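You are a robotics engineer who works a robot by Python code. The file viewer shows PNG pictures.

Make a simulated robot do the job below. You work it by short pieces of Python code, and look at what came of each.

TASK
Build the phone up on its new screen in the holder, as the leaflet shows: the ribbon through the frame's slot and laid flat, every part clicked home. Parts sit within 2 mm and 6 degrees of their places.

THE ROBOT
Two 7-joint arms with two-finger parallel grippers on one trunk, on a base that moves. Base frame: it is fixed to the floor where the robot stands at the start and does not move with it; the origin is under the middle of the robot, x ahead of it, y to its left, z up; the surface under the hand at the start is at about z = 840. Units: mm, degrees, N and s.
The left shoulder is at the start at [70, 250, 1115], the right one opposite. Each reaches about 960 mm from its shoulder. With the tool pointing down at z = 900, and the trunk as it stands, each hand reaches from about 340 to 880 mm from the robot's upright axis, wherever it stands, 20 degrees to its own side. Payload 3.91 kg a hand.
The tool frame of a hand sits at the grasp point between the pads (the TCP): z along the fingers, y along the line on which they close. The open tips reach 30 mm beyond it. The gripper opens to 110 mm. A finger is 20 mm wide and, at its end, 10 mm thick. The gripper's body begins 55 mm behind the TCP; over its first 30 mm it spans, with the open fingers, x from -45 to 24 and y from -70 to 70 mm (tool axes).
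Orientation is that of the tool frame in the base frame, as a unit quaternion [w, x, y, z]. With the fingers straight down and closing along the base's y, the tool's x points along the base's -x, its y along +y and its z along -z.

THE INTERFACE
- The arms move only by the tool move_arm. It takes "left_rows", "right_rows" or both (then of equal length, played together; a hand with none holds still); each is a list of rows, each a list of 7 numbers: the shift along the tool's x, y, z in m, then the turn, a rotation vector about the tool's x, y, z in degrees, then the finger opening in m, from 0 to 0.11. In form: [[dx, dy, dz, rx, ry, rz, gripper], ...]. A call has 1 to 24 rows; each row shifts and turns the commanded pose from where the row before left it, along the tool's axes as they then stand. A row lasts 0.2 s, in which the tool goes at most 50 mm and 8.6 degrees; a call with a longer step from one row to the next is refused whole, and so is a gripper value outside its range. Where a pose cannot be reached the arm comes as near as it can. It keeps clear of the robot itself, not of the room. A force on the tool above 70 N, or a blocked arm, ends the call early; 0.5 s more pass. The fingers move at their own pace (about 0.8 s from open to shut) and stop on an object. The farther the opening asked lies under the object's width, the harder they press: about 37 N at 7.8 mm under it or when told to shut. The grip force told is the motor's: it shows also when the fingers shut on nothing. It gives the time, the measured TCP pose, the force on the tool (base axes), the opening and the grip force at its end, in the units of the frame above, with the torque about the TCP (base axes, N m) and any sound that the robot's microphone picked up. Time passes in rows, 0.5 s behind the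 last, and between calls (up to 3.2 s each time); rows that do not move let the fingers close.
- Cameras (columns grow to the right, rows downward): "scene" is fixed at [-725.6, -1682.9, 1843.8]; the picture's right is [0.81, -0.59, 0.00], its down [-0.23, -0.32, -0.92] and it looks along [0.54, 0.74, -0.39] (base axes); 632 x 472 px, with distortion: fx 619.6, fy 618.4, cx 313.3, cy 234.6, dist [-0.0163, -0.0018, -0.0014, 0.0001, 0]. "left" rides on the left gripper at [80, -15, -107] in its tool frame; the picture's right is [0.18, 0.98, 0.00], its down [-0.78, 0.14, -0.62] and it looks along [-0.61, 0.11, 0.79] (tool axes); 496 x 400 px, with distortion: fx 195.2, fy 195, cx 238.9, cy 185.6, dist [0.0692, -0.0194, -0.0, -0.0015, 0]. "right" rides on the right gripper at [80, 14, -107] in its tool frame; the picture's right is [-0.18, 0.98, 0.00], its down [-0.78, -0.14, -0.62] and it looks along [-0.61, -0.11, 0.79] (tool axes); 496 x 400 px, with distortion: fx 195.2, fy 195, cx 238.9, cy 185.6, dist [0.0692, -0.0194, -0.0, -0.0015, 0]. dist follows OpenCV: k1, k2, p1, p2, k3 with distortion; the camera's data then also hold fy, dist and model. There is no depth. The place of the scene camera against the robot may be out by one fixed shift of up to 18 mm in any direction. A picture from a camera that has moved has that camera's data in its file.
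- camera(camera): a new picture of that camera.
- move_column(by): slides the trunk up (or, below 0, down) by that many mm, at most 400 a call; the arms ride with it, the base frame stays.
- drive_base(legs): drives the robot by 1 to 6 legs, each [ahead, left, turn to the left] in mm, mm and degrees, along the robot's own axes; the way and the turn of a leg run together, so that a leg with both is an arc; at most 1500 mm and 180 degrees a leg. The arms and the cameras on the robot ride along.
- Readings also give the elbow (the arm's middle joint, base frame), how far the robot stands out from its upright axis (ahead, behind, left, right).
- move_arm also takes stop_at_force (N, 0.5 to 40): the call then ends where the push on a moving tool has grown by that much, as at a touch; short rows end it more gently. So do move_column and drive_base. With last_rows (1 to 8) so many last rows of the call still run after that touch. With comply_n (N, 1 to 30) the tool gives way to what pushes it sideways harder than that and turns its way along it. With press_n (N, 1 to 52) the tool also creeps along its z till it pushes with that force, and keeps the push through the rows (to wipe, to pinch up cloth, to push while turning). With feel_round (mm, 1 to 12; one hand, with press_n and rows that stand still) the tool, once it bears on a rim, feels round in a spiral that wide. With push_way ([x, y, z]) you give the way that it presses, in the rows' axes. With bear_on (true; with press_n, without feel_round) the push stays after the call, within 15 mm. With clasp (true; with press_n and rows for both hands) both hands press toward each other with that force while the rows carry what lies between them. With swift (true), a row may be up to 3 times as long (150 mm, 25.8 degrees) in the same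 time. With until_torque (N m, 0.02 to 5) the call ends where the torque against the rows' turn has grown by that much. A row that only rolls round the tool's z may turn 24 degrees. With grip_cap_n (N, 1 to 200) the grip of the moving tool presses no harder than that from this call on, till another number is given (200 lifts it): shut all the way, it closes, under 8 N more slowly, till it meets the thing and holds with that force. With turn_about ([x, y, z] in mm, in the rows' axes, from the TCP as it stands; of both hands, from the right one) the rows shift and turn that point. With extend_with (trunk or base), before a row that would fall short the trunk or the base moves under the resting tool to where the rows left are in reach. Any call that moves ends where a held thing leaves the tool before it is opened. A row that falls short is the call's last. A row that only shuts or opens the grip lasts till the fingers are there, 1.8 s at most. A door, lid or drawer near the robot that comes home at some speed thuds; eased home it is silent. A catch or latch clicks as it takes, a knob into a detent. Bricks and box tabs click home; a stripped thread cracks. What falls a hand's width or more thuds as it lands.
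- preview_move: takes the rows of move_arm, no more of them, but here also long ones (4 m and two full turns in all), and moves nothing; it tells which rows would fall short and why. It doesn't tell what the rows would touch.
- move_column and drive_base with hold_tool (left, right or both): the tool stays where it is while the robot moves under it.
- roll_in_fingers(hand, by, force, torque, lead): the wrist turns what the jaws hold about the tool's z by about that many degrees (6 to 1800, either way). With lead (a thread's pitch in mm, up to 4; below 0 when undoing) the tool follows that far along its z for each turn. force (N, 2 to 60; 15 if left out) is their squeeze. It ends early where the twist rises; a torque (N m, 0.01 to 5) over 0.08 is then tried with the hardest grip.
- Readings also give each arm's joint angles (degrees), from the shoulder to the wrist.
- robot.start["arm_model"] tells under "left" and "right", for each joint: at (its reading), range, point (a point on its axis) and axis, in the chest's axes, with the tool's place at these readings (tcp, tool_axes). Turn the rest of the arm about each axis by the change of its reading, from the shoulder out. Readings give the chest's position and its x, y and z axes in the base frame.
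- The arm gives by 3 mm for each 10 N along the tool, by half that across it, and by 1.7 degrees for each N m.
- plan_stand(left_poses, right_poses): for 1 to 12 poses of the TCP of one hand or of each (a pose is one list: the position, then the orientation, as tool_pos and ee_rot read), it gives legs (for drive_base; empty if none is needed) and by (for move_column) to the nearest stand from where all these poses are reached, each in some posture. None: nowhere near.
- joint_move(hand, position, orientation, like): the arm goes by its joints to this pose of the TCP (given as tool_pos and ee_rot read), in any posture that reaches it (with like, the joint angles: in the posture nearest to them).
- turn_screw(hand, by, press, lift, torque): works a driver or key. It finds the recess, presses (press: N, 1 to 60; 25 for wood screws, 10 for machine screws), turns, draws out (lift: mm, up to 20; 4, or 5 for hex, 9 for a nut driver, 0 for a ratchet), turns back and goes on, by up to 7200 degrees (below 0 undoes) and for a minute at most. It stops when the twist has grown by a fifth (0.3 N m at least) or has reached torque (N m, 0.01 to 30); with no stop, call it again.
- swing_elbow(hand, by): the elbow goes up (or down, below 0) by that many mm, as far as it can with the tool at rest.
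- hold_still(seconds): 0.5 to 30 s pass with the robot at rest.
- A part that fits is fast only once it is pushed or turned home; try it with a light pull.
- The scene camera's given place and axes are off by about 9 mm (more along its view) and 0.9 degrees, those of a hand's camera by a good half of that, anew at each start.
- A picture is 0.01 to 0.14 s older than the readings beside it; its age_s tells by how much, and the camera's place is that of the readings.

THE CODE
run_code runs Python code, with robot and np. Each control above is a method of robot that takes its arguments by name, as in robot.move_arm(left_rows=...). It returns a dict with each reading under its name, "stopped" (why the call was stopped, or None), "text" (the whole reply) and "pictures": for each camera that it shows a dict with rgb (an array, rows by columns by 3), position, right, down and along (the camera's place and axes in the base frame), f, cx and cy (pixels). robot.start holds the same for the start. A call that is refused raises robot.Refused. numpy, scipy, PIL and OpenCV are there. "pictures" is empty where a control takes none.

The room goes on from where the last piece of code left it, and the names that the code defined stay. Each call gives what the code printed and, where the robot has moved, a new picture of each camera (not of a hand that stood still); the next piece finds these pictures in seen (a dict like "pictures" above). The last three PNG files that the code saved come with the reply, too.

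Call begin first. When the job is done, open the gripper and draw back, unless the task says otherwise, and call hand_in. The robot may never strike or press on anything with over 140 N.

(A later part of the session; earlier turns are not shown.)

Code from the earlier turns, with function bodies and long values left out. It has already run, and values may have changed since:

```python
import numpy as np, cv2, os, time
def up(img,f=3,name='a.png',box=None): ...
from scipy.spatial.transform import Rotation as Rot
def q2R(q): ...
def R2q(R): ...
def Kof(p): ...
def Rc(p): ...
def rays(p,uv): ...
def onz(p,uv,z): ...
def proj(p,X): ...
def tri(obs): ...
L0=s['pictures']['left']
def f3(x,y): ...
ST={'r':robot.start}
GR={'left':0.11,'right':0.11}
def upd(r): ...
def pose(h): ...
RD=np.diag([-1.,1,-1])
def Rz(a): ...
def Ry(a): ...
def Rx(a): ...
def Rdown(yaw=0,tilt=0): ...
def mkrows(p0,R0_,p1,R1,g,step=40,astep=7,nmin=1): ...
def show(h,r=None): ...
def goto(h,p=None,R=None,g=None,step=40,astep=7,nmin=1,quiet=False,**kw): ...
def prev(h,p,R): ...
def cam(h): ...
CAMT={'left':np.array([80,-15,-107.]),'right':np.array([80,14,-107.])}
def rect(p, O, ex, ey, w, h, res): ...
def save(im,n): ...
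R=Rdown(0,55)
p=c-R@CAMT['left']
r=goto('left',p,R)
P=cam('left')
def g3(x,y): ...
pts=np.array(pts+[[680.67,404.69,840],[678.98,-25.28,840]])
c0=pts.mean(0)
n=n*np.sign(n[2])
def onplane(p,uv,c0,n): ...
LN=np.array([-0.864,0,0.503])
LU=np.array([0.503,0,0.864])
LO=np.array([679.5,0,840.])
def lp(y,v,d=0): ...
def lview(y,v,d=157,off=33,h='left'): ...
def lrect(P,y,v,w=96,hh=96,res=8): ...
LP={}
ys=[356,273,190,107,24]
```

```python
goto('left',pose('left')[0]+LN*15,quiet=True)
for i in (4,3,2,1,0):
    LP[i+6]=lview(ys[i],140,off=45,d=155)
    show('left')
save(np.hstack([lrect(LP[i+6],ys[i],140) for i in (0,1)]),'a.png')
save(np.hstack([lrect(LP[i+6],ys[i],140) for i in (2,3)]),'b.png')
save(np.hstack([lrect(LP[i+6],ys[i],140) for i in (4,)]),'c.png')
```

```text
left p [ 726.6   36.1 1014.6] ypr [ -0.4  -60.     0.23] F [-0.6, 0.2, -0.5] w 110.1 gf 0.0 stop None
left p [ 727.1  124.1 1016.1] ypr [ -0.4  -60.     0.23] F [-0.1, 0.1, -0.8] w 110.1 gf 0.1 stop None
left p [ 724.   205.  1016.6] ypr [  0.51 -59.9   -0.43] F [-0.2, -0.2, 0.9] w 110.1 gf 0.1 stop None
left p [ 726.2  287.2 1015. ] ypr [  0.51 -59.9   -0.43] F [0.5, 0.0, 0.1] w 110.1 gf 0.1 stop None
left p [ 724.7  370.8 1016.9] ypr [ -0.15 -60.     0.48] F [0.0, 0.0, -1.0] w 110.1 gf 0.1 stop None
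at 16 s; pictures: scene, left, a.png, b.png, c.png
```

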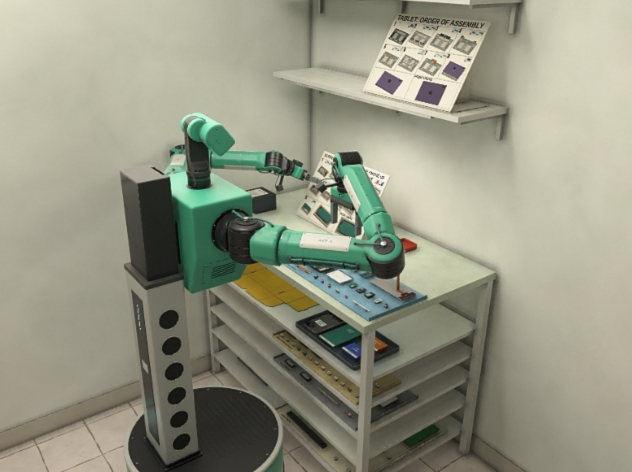

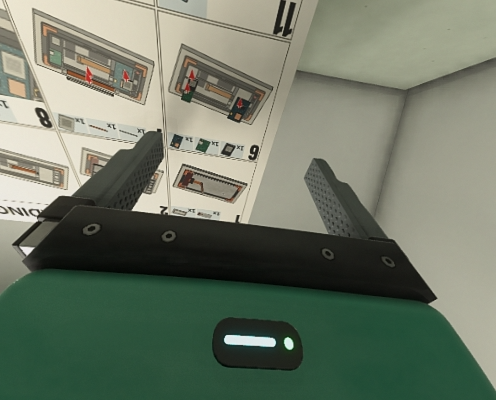

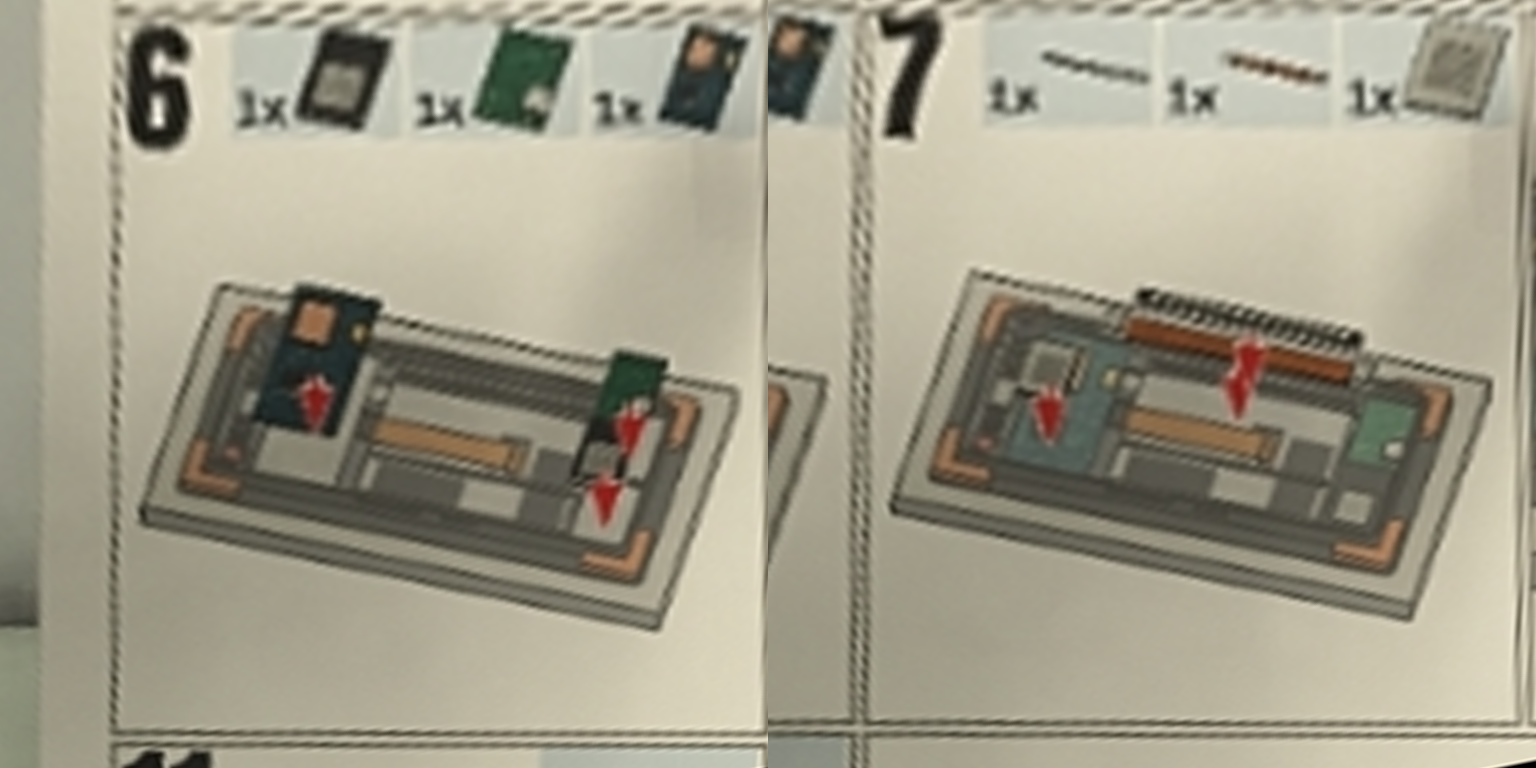

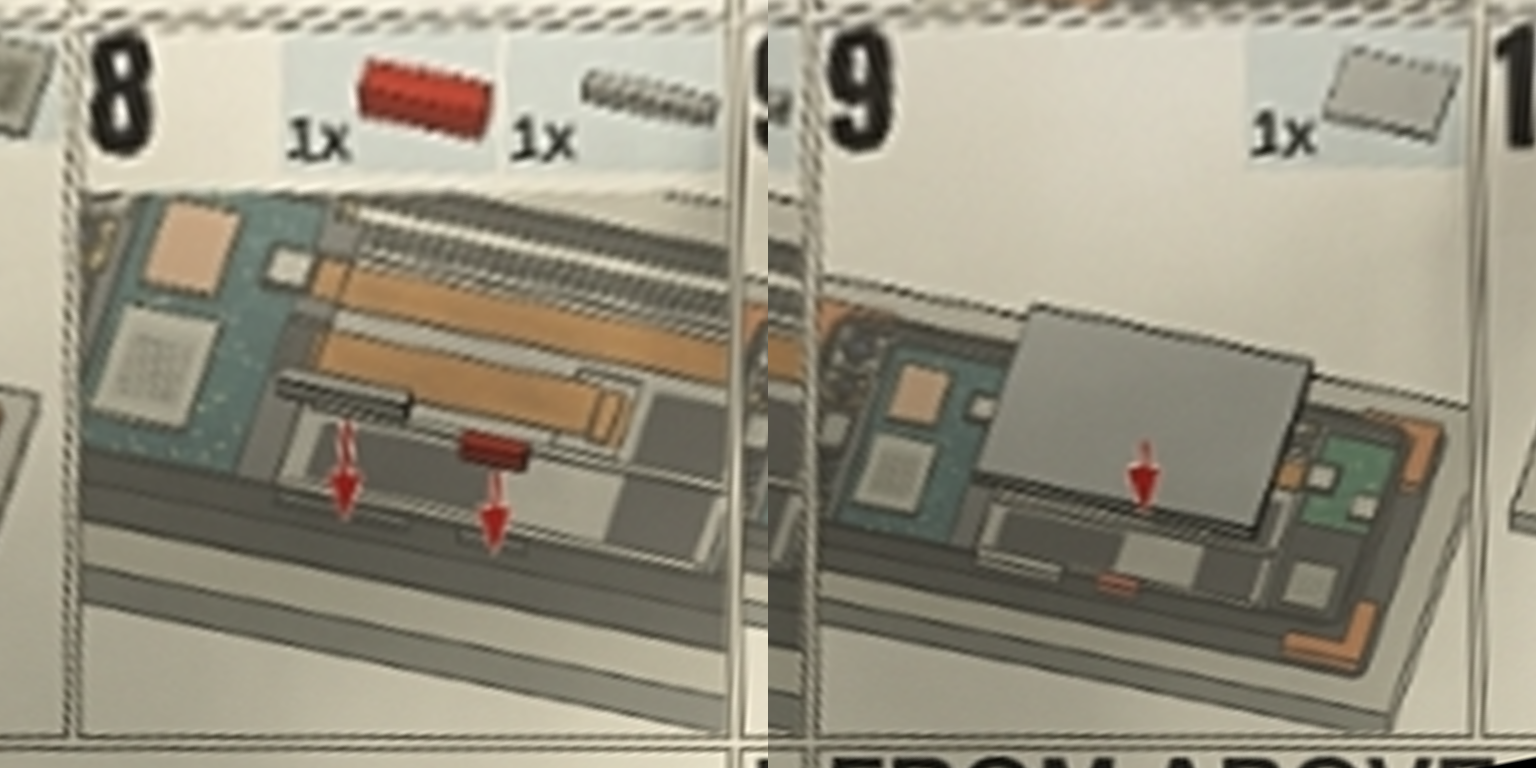

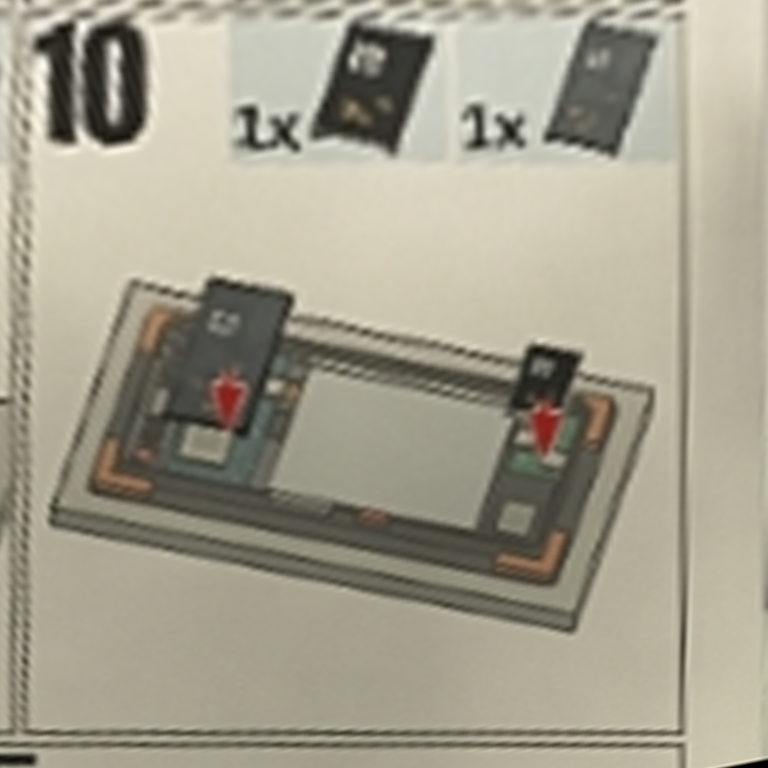

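```python
goto('left',pose('left')[0]+LN*15,quiet=True)
for i,y in enumerate((356,235,70)):
    LP[i+11]=lview(y,55,off=38,d=160)
    show('left')
save(lrect(LP[11],356,50),'a.png')
save(lrect(LP[12],232,50,w=180),'b.png')
save(lrect(LP[13],66,50,w=180),'c.png')
```

```text
left p [682.2 371.9 950.7] ypr [ -0.6  -60.1    0.35] F [0.0, 1.0, 0.6] w 110.1 gf 0.2 stop None
left p [684.3 250.4 951.4] ypr [  0.03 -59.84  -0.28] F [-0.3, -0.3, 0.3] w 110.1 gf 0.0 stop None
left p [679.9  84.6 950.3] ypr [  0.2  -60.    -0.11] F [-0.2, 0.2, 0.3] w 110.1 gf 0.0 stop None
at 23 s; pictures: scene, left, a.png, b.png, c.png
```

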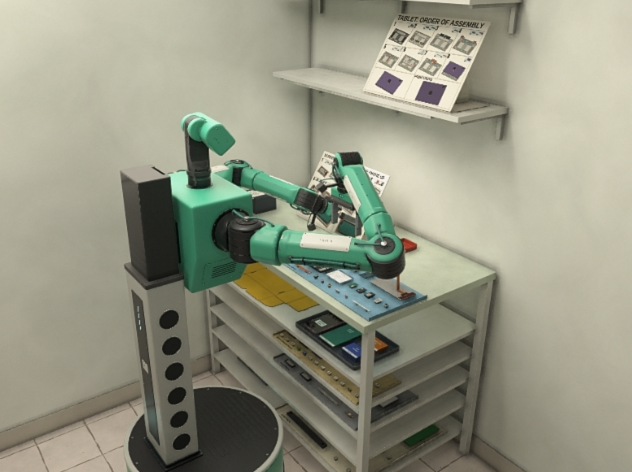

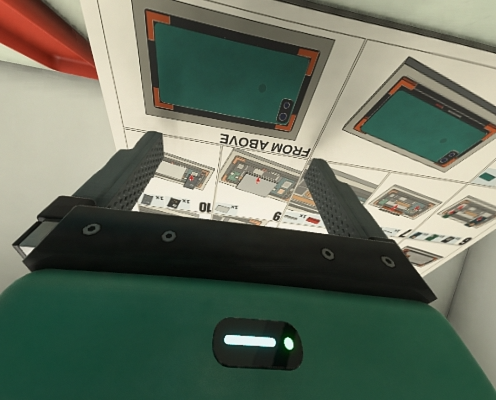

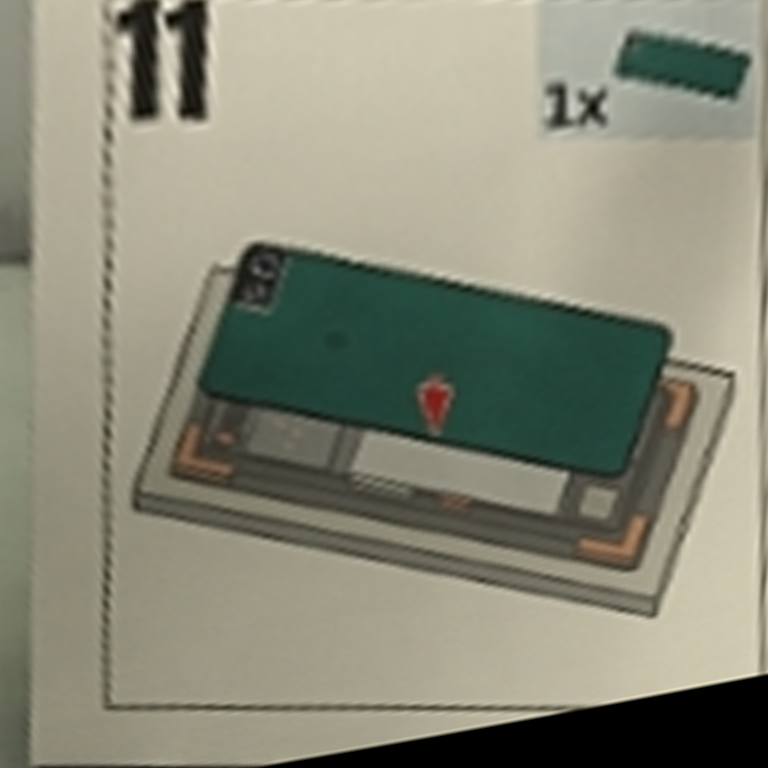

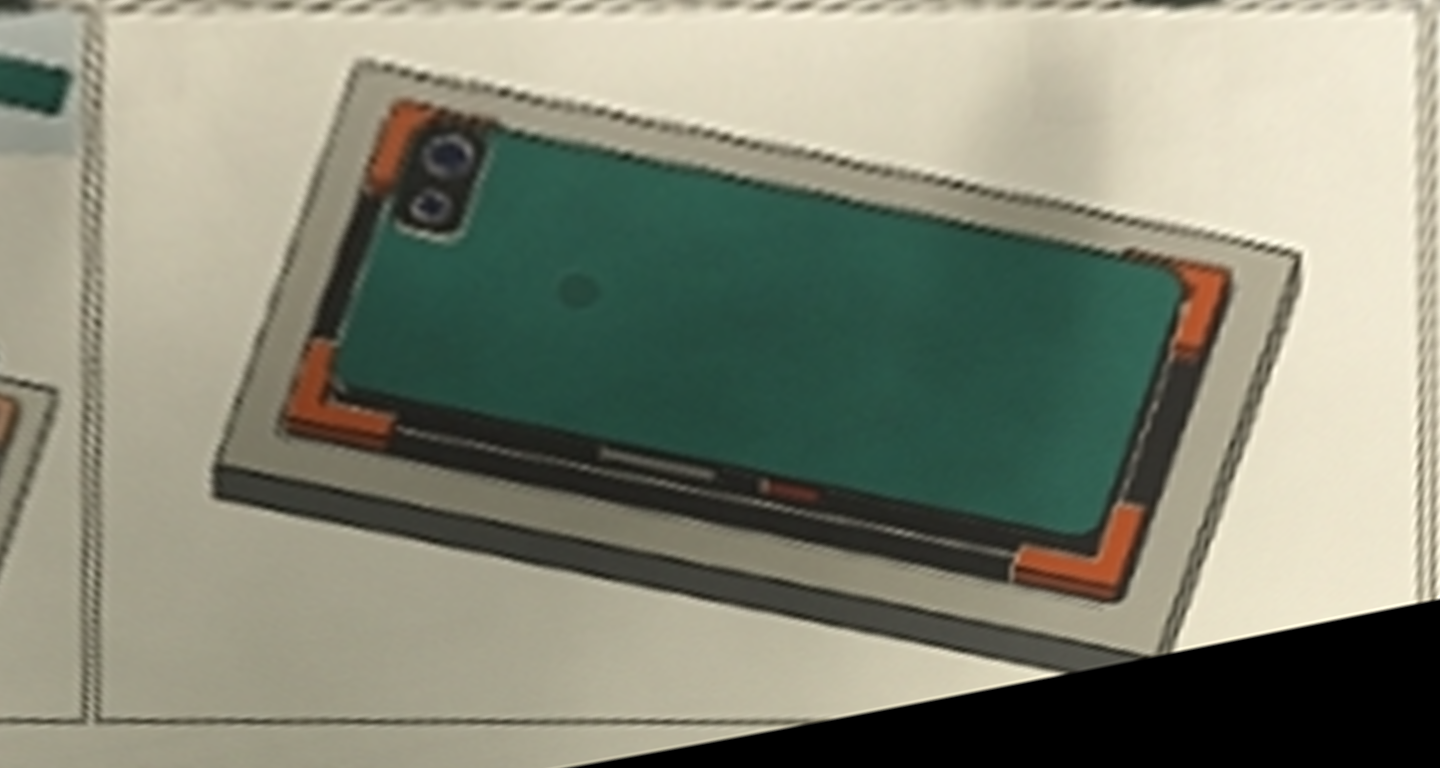

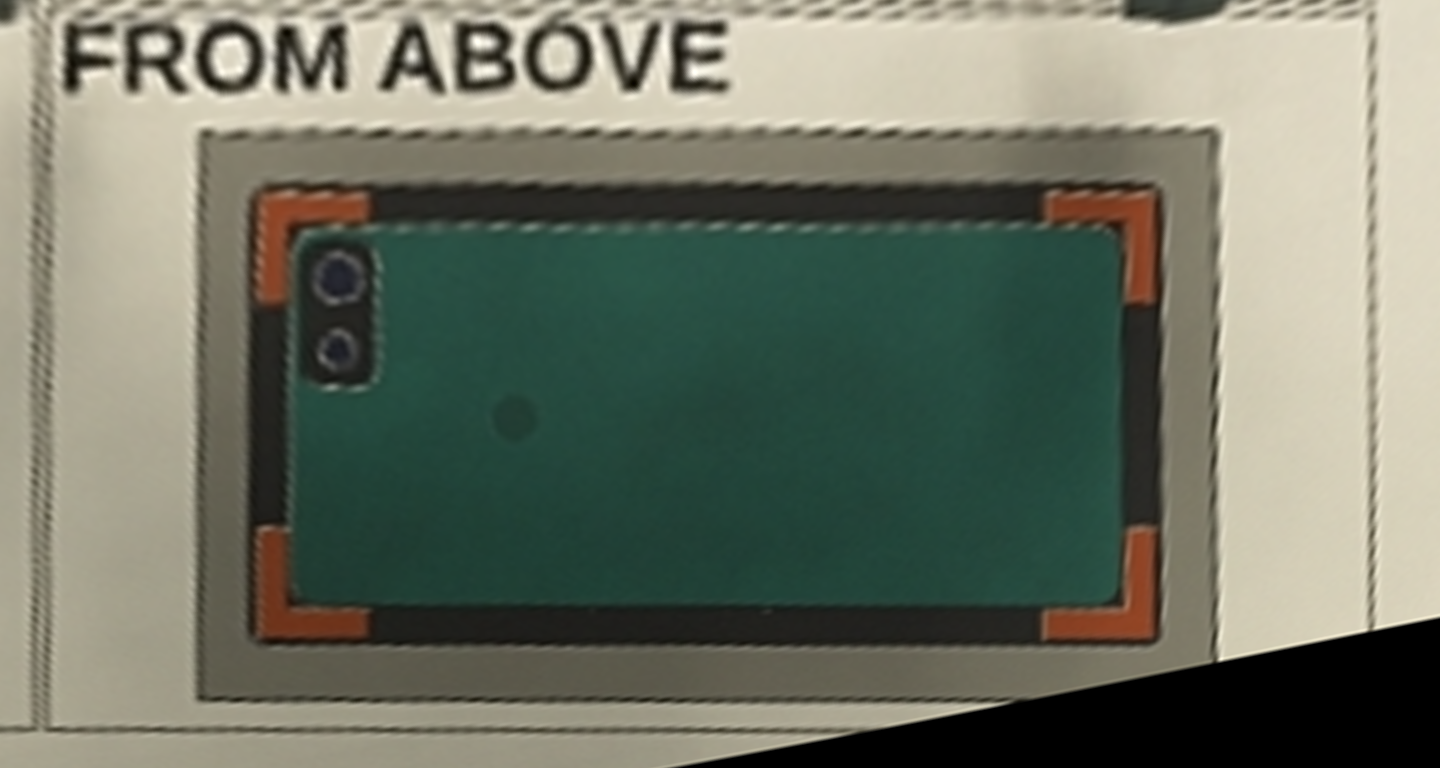

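```python
goto('left',[600,120,1010],Rdown(0,45),quiet=True)
r=goto('left',[540,240,930],Rdown(0,0))
print(r['left_joint angles'],r['text'].split('\n')[-6:])
r=goto('right',[500,-330,960],Rdown(0,0))
print(r['right_joint angles'])
PA=cam('left');PB=cam('right')
def top(P,cx,cy,z,w,h,res): # picture up = +x, right = -y
    return rect(P,[cx+h/2,cy+w/2,z],[0,-1,0],[-1,0,0],w,h,res)
save(top(PA,520,230,850,280,200,5),'a.png')
save(top(PB,520,-320,846,300,230,5),'b.png')
```

```text
left p [540.7 242.5 930.4] ypr [-0.11  0.57  0.11] F [0.8, -0.6, -0.6] w 110.1 gf 0.1 stop None
[83.9, 51.3, -81.8, 111.4, -92.1, 94.8, -120.3] ["left joints allow a turn about the tool's z of: [50.0, -290.0]", 'trunk travel left (down, up): [-555.0, 385.0]', 'robot x, y, heading: [2.7, -0.3, -0.2]', 'stands out: [595.0, 290.0, 625.0, 652.0]', 'chest position: [4.1, 0.4, 1120.2]', 'chest axes: [[1.0, 0.0, -0.0037], [0.0, 1.0, 0.0], [0.0037, 0.0, 1.0]]']
right p [ 500.  -329.2  962.3] ypr [-0.11  0.11  0.11] F [0.5, -0.1, -0.3] w 110.1 gf 0.0 stop None
[81.9, 65.0, -74.5, 117.3, -89.4, 98.7, -128.1]
at 28 s; pictures: scene, right, left, a.png, b.png
```

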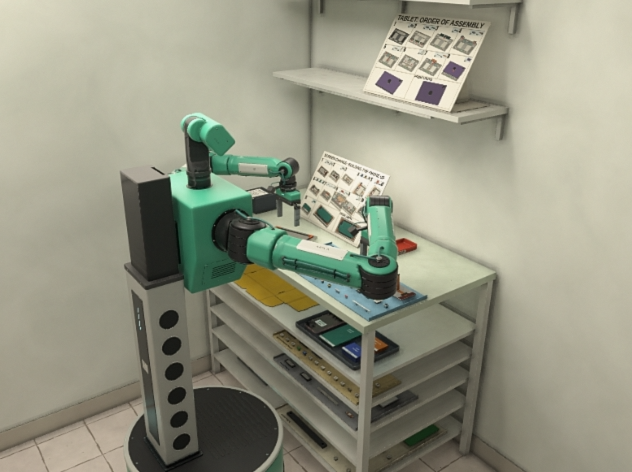

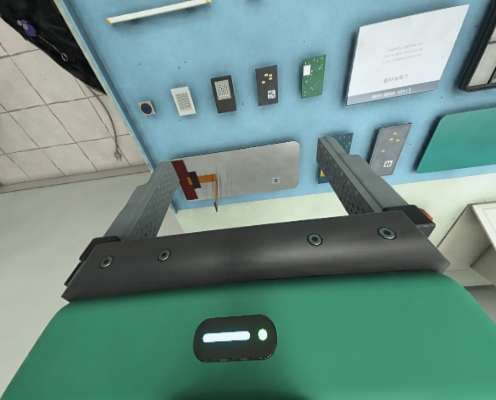

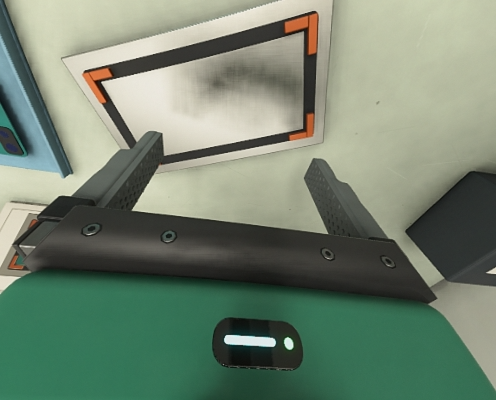

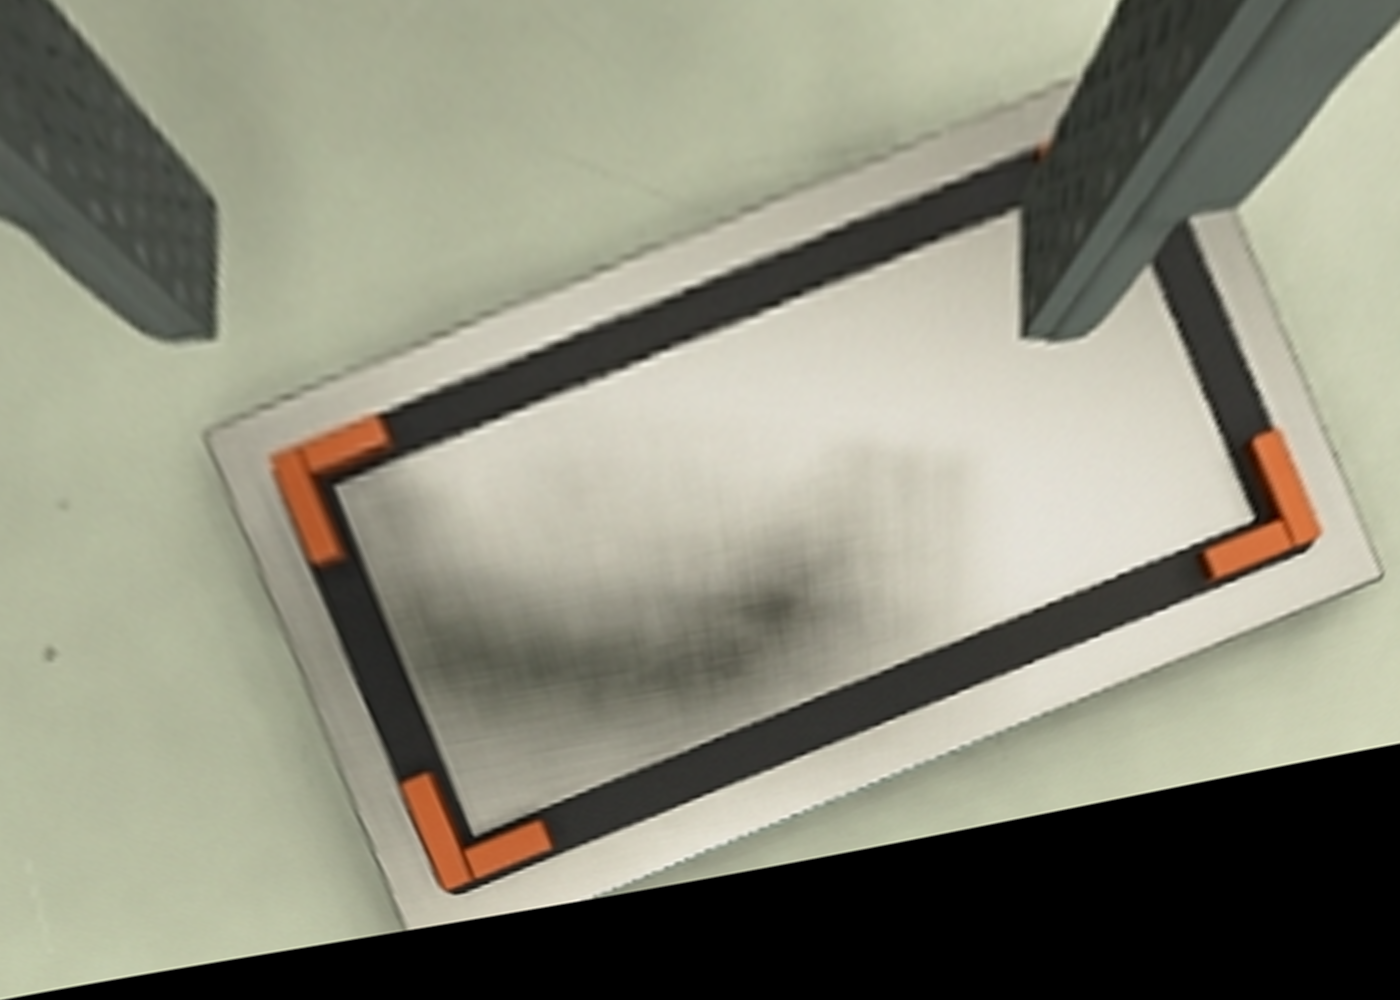

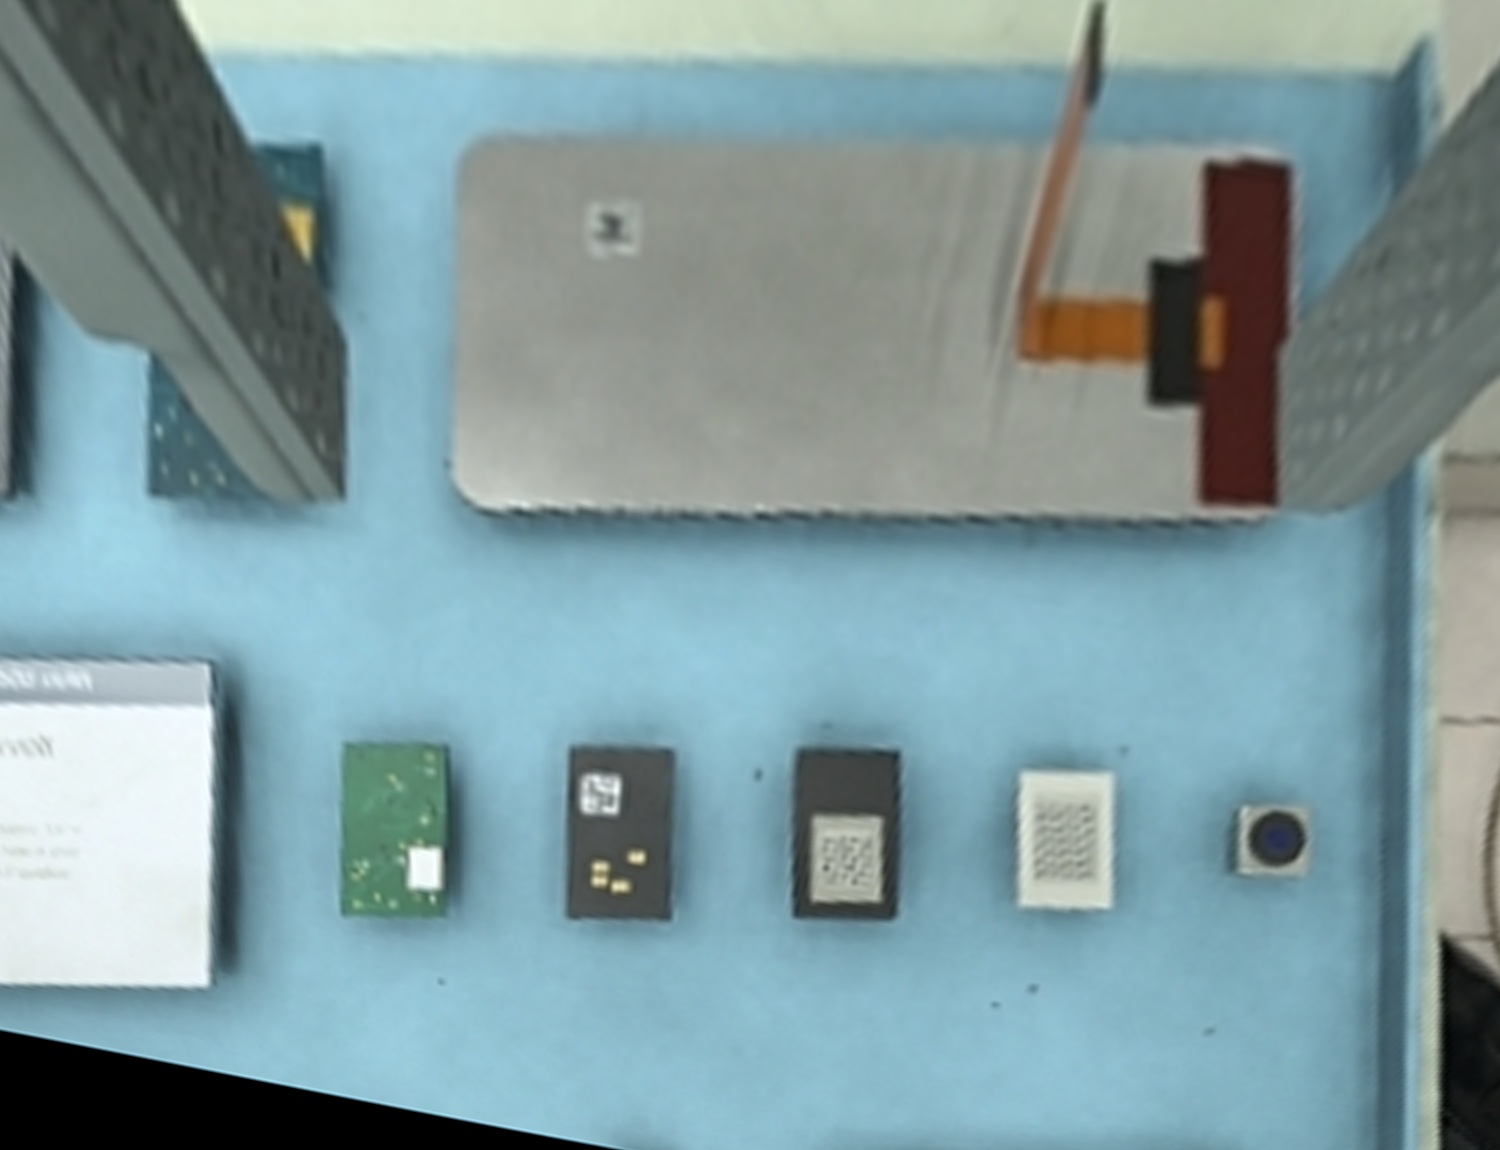

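```python
CMD={h:pose(h) for h in ('left','right')}
def sync(h): CMD[h]=pose(h)
def perr(h):
    p,R=pose(h); return np.r_[p-CMD[h][0],Rot.from_matrix(R@CMD[h][1].T).as_rotvec(degrees=True)]
def goto(h,p=None,R=None,g=None,step=40,astep=7,nmin=1,quiet=False,still=0,**kw):
    p0,R0_=CMD[h]
    p=p0 if p is None else np.array(p,float); R=R0_ if R is None else R
    if g is not None: GR[h]=g/1000
    rows=mkrows(p0,R0_,p,R,GR[h],step,astep,nmin)+[[0,0,0,0,0,0,GR[h]]]*still
    for i in range(0,len(rows),24):
        r=upd(robot.move_arm(**{h+'_rows':rows[i:i+24]},**kw))
        if r['stopped']: break
    CMD[h]=(p.copy(),R.copy())
    if r['stopped']: sync(h)
    if not quiet: show(h)
    return r
FR=[]
def snap(h,tag=''):
    r=robot.camera(camera=h); P=dict(r['pictures'][h])
    if h+'_tool_pos' in r: upd(r)
    P['h']=h;P['tag']=tag;P['tp'],P['tR']=pose(h);P['cmd']=CMD[h];P['w']=ST['r'][h+'_gripper_width'];P['j']=ST['r'].get(h+'_joint angles');P['chest']=ST['r'].get('chest position')
    P['id']=len(FR);FR.append(P); return P
r=robot.camera(camera='right'); print(r.keys()); print(r['text'])
for k in range(3):
    r=upd(robot.hold_still(seconds=0.5)); print(r['right_tool_pos'],r['right_ee_rot'],r['right_joint angles'],cam('right')['position'])
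for d in [(0,0,0),(1,0,0),(1,0,0),(1,0,0),(0,1,0),(0,1,0),(0,0,-1),(0,0,-1),(0,10,0),(0,10,0),(0,-10,0),(-10,0,0),(10,0,0)]:
    goto('right',CMD['right'][0]+d,quiet=True); P=snap('right','small'); print(d,perr('right'),P['position']-P['tp'],P['along'],ST['r']['chest position'])
```

```text
dict_keys(['stopped', 'text', 'taken', 'pictures'])
taken
[500.0, -329.1, 962.4] [-0.001, 0.001, 1.0, 0.001] [81.9, 65.0, -74.5, 117.3, -89.4, 98.7, -128.1] [ 419.8 -314.3 1069. ]
[500.0, -329.1, 962.3] [-0.001, 0.001, 1.0, 0.001] [81.9, 65.0, -74.5, 117.3, -89.4, 98.7, -128.1] [ 419.8 -314.3 1069. ]
[500.0, -329.1, 962.3] [-0.001, 0.001, 1.0, 0.001] [81.9, 65.0, -74.5, 117.3, -89.4, 98.7, -128.1] [ 419.8 -314.3 1069. ]
(0, 0, 0) [0.  0.1 0.  0.  0.  0. ] [-80.2  14.8 106.7] [ 0.6  -0.11 -0.79] [3.5, -0.6, 1118.7]
(1, 0, 0) [ 0.8  0.1 -1.4  0.   0.   0. ] [-81.2  13.7 108.2] [ 0.6  -0.11 -0.79] [3.5, -0.6, 1118.7]
(1, 0, 0) [-0.2  0.3 -1.4  0.   0.   0. ] [-81.1  13.7 108.2] [ 0.6  -0.11 -0.79] [3.4, -0.7, 1118.7]
(1, 0, 0) [ 0.5  0.5 -0.6  0.   0.   0. ] [-80.5  13.5 107. ] [ 0.6  -0.11 -0.79] [3.5, -0.6, 1118.7]
(0, 1, 0) [ 0.4 -0.5 -0.5  0.   0.   0. ] [-80.5  13.5 106.9] [ 0.6  -0.11 -0.79] [3.4, -0.7, 1118.7]
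(0, 1, 0) [-0.4  1.1  0.2  0.   0.   0. ] [-80.2  14.4 105.5] [ 0.6  -0.11 -0.79] [3.5, -0.6, 1118.7]
(0, 0, -1) [ 0.5  0.5 -1.   0.   0.   0. ] [-81.5  12.8 107.8] [ 0.6  -0.11 -0.79] [3.5, -0.7, 1118.7]
(0, 0, -1) [-0.1   0.2  -0.9  -0.11  0.    0.  ] [-80.4  14.8 106.8] [ 0.6  -0.11 -0.79] [3.5, -0.6, 1118.7]
(0, 10, 0) [ 0.4   0.8  -0.5  -0.11  0.    0.  ] [-79.8  13.9 107.2] [ 0.6  -0.11 -0.79] [3.8, -0.3, 1118.6]
(0, 10, 0) [ 0.8   0.1  -0.6  -0.11  0.    0.  ] [-80.6  13.8 107.2] [ 0.6  -0.11 -0.79] [3.5, -0.7, 1118.7]
(0, -10, 0) [-0.1  0.1 -1.1  0.   0.   0. ] [-80.9  13.4 107.3] [ 0.6  -0.11 -0.79] [3.2, -1.0, 1118.7]
(-10, 0, 0) [ 0.1  -0.3  -0.3  -0.   -0.11 -0.  ] [-80.   14.3 106.6] [ 0.61 -0.11 -0.79] [3.1, -0.7, 1118.7]
(10, 0, 0) [ 1.3   0.5  -0.3   0.    0.11  0.  ] [-81.7  14.4 107.6] [ 0.6  -0.11 -0.79] [4.7, 0.5, 1117.7]
at 36 s; pictures: scene, right
```

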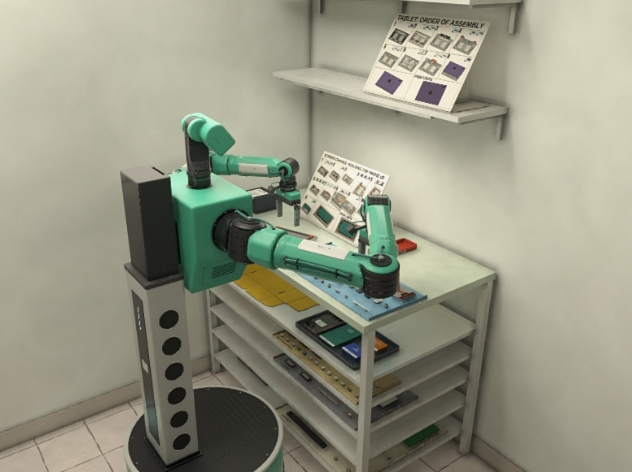

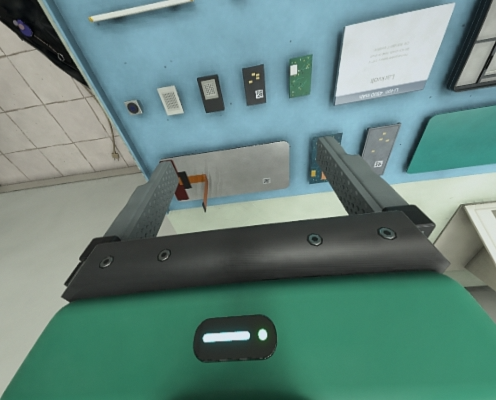

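```python
for P in FR: print(P['position']-P['cmd'][0], np.round(P['along']*1000,1), np.round(P['right']*1000,1),P['j'])
```

```text
[-80.2  14.9 106.7] [ 602.9 -109.1 -790.4] [178.1 984.    0.1] [81.9, 65.0, -74.5, 117.3, -89.4, 98.7, -128.1]
[-80.4  13.8 106.8] [ 603.5 -109.7 -789.8] [179.1 983.8   0.1] [81.9, 64.9, -74.5, 117.1, -89.4, 98.7, -128.2]
[-81.3  14.  106.8] [ 603.7 -109.6 -789.7] [178.9 983.8   0.1] [81.9, 64.9, -74.5, 117.1, -89.4, 98.7, -128.2]
[-80.   14.  106.4] [ 603.4 -109.6 -789.9] [179.  983.9   0.3] [81.9, 64.6, -74.5, 116.8, -89.5, 98.7, -128.3]
[-80.1  13.  106.4] [ 603.6 -109.8 -789.7] [179.3 983.8   0.3] [81.9, 64.6, -74.5, 116.8, -89.5, 98.7, -128.2]
[-80.6  15.5 105.7] [ 604.7 -108.8 -789. ] [178.6 983.9   1.3] [81.9, 64.4, -74.5, 116.9, -89.5, 98.8, -128.0]
[-81.   13.3 106.8] [ 603.1 -108.8 -790.2] [178.1 984.    0.5] [81.8, 64.5, -74.6, 116.9, -89.6, 98.7, -128.0]
[-80.5  15.  105.9] [ 603.9 -107.6 -789.8] [177.3 984.1   1.4] [81.7, 64.5, -74.6, 116.9, -89.7, 98.6, -128.0]
[-79.4  14.7 106.7] [ 604.2 -108.3 -789.4] [177.2 984.2   0.5] [81.7, 63.2, -74.6, 117.2, -89.7, 98.8, -126.6]
[-79.8  13.9 106.6] [ 604.  -109.6 -789.4] [178.1 984.   -0.3] [81.8, 62.1, -74.6, 117.4, -89.8, 98.9, -125.2]
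[-81.   13.5 106.2] [ 604.6 -107.1 -789.2] [177.2 984.2   2.1] [81.5, 63.4, -74.4, 117.3, -89.7, 98.8, -126.6]
[-79.9  14.  106.3] [ 606.1 -110.3 -787.8] [178.9 983.9  -0.1] [81.4, 64.3, -74.2, 119.0, -89.5, 98.7, -125.8]
[-80.4  14.9 107.3] [ 602.8 -109.2 -790.4] [178.1 984.   -0.1] [81.4, 63.2, -74.2, 117.1, -89.7, 99.0, -126.6]
at 36 s; pictures: none, as the robot has not moved
```

```python
goto('left',[450,420,1020],quiet=True)
def look(h,X,yaw=0,tilt=0,d=190,ang=20,roll=0,tag='',lat=0):
    # puts X at 'ang' degrees from tool z (toward fingers), at distance d from the camera
    R=Rz(yaw)@Rx(roll)@Ry(-tilt)@RD
    v=np.array([-np.sin(np.radians(ang)),-np.sign(CAMT[h][1])*0.08+lat,np.cos(np.radians(ang))]); v/=np.linalg.norm(v)
    c=np.array(X,float)-d*(R@v); p=c-R@CAMT[h]
    tips=min((p+R@np.array([sx*10,sy*(GR[h]*500+10),30]))[2] for sx in(-1,1) for sy in(-1,1))
    return p,R,tips
def golook(h,X,zmin=872,tag='',**k):
    p,R,tips=look(h,X,**k)
    if tips<zmin: p[2]+=zmin-tips
    r=goto(h,p,R,quiet=True,still=1)
    e=perr(h)
    if r['stopped'] or np.abs(e[:3]).max()>2.5 or np.abs(e[3:]).max()>1: print('!!',r['stopped'],e)
    return snap(h,tag)
goto('right',[470,-260,960],quiet=True)
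for X in [(400,-340,845),(470,-350,845),(470,-260,845),(400,-250,845),(400,-150,845),(480,-160,845),(560,-190,845),(560,-100,845),(560,-10,845),(480,-70,845),(480,10,845),(400,-60,845),(400,20,845)]:
    P=golook('right',X,d=178,tag='mat'); print(P['id'],P['tp'],perr('right'))
ims=[P for P in FR if P['tag']=='mat']
save(top(ims[9],480,-40,848,220,130,7),'a.png')
save(top(ims[10],480,-10,848,220,130,7),'b.png')
```

```text
13 [ 420.1 -342.1  905.7] [ 0.79 -2.29  0.97  0.11  0.11 -0.11]
14 [ 490.2 -351.7  904. ] [ 0.89 -1.89 -0.73  0.11  0.23 -0.11]
15 [ 488.7 -260.3  905. ] [-0.61 -0.49  0.27  0.    0.11 -0.11]
16 [ 419.2 -250.7  905.1] [-0.11 -0.89  0.37  0.    0.   -0.11]
17 [ 420.  -151.5  904.3] [ 0.69 -1.69 -0.43 -0.11  0.11 -0.11]
18 [ 499.4 -160.1  904.7] [ 0.09 -0.29 -0.03  0.11  0.23 -0.11]
19 [ 579.2 -190.8  903. ] [-0.11 -0.99 -1.73  0.11  0.23 -0.11]
20 [579.1 -99.1 903.7] [-0.21  0.71 -1.03  0.    0.11 -0.11]
21 [580.7 -10.1 903.4] [ 1.39 -0.29 -1.33  0.    0.11 -0.11]
22 [499.4 -69.2 903.9] [ 0.09  0.61 -0.83  0.23 -0.11  0.  ]
23 [498.7  10.6 904.6] [-0.61  0.41 -0.13  0.11  0.11  0.  ]
24 [418.9 -61.4 903.3] [-0.41 -1.59 -1.43  0.34 -0.11  0.  ]
25 [417.9  20.3 904.3] [-1.41  0.11 -0.43  0.    0.    0.  ]
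at 52 s; pictures: scene, right, left, a.png, b.png
```

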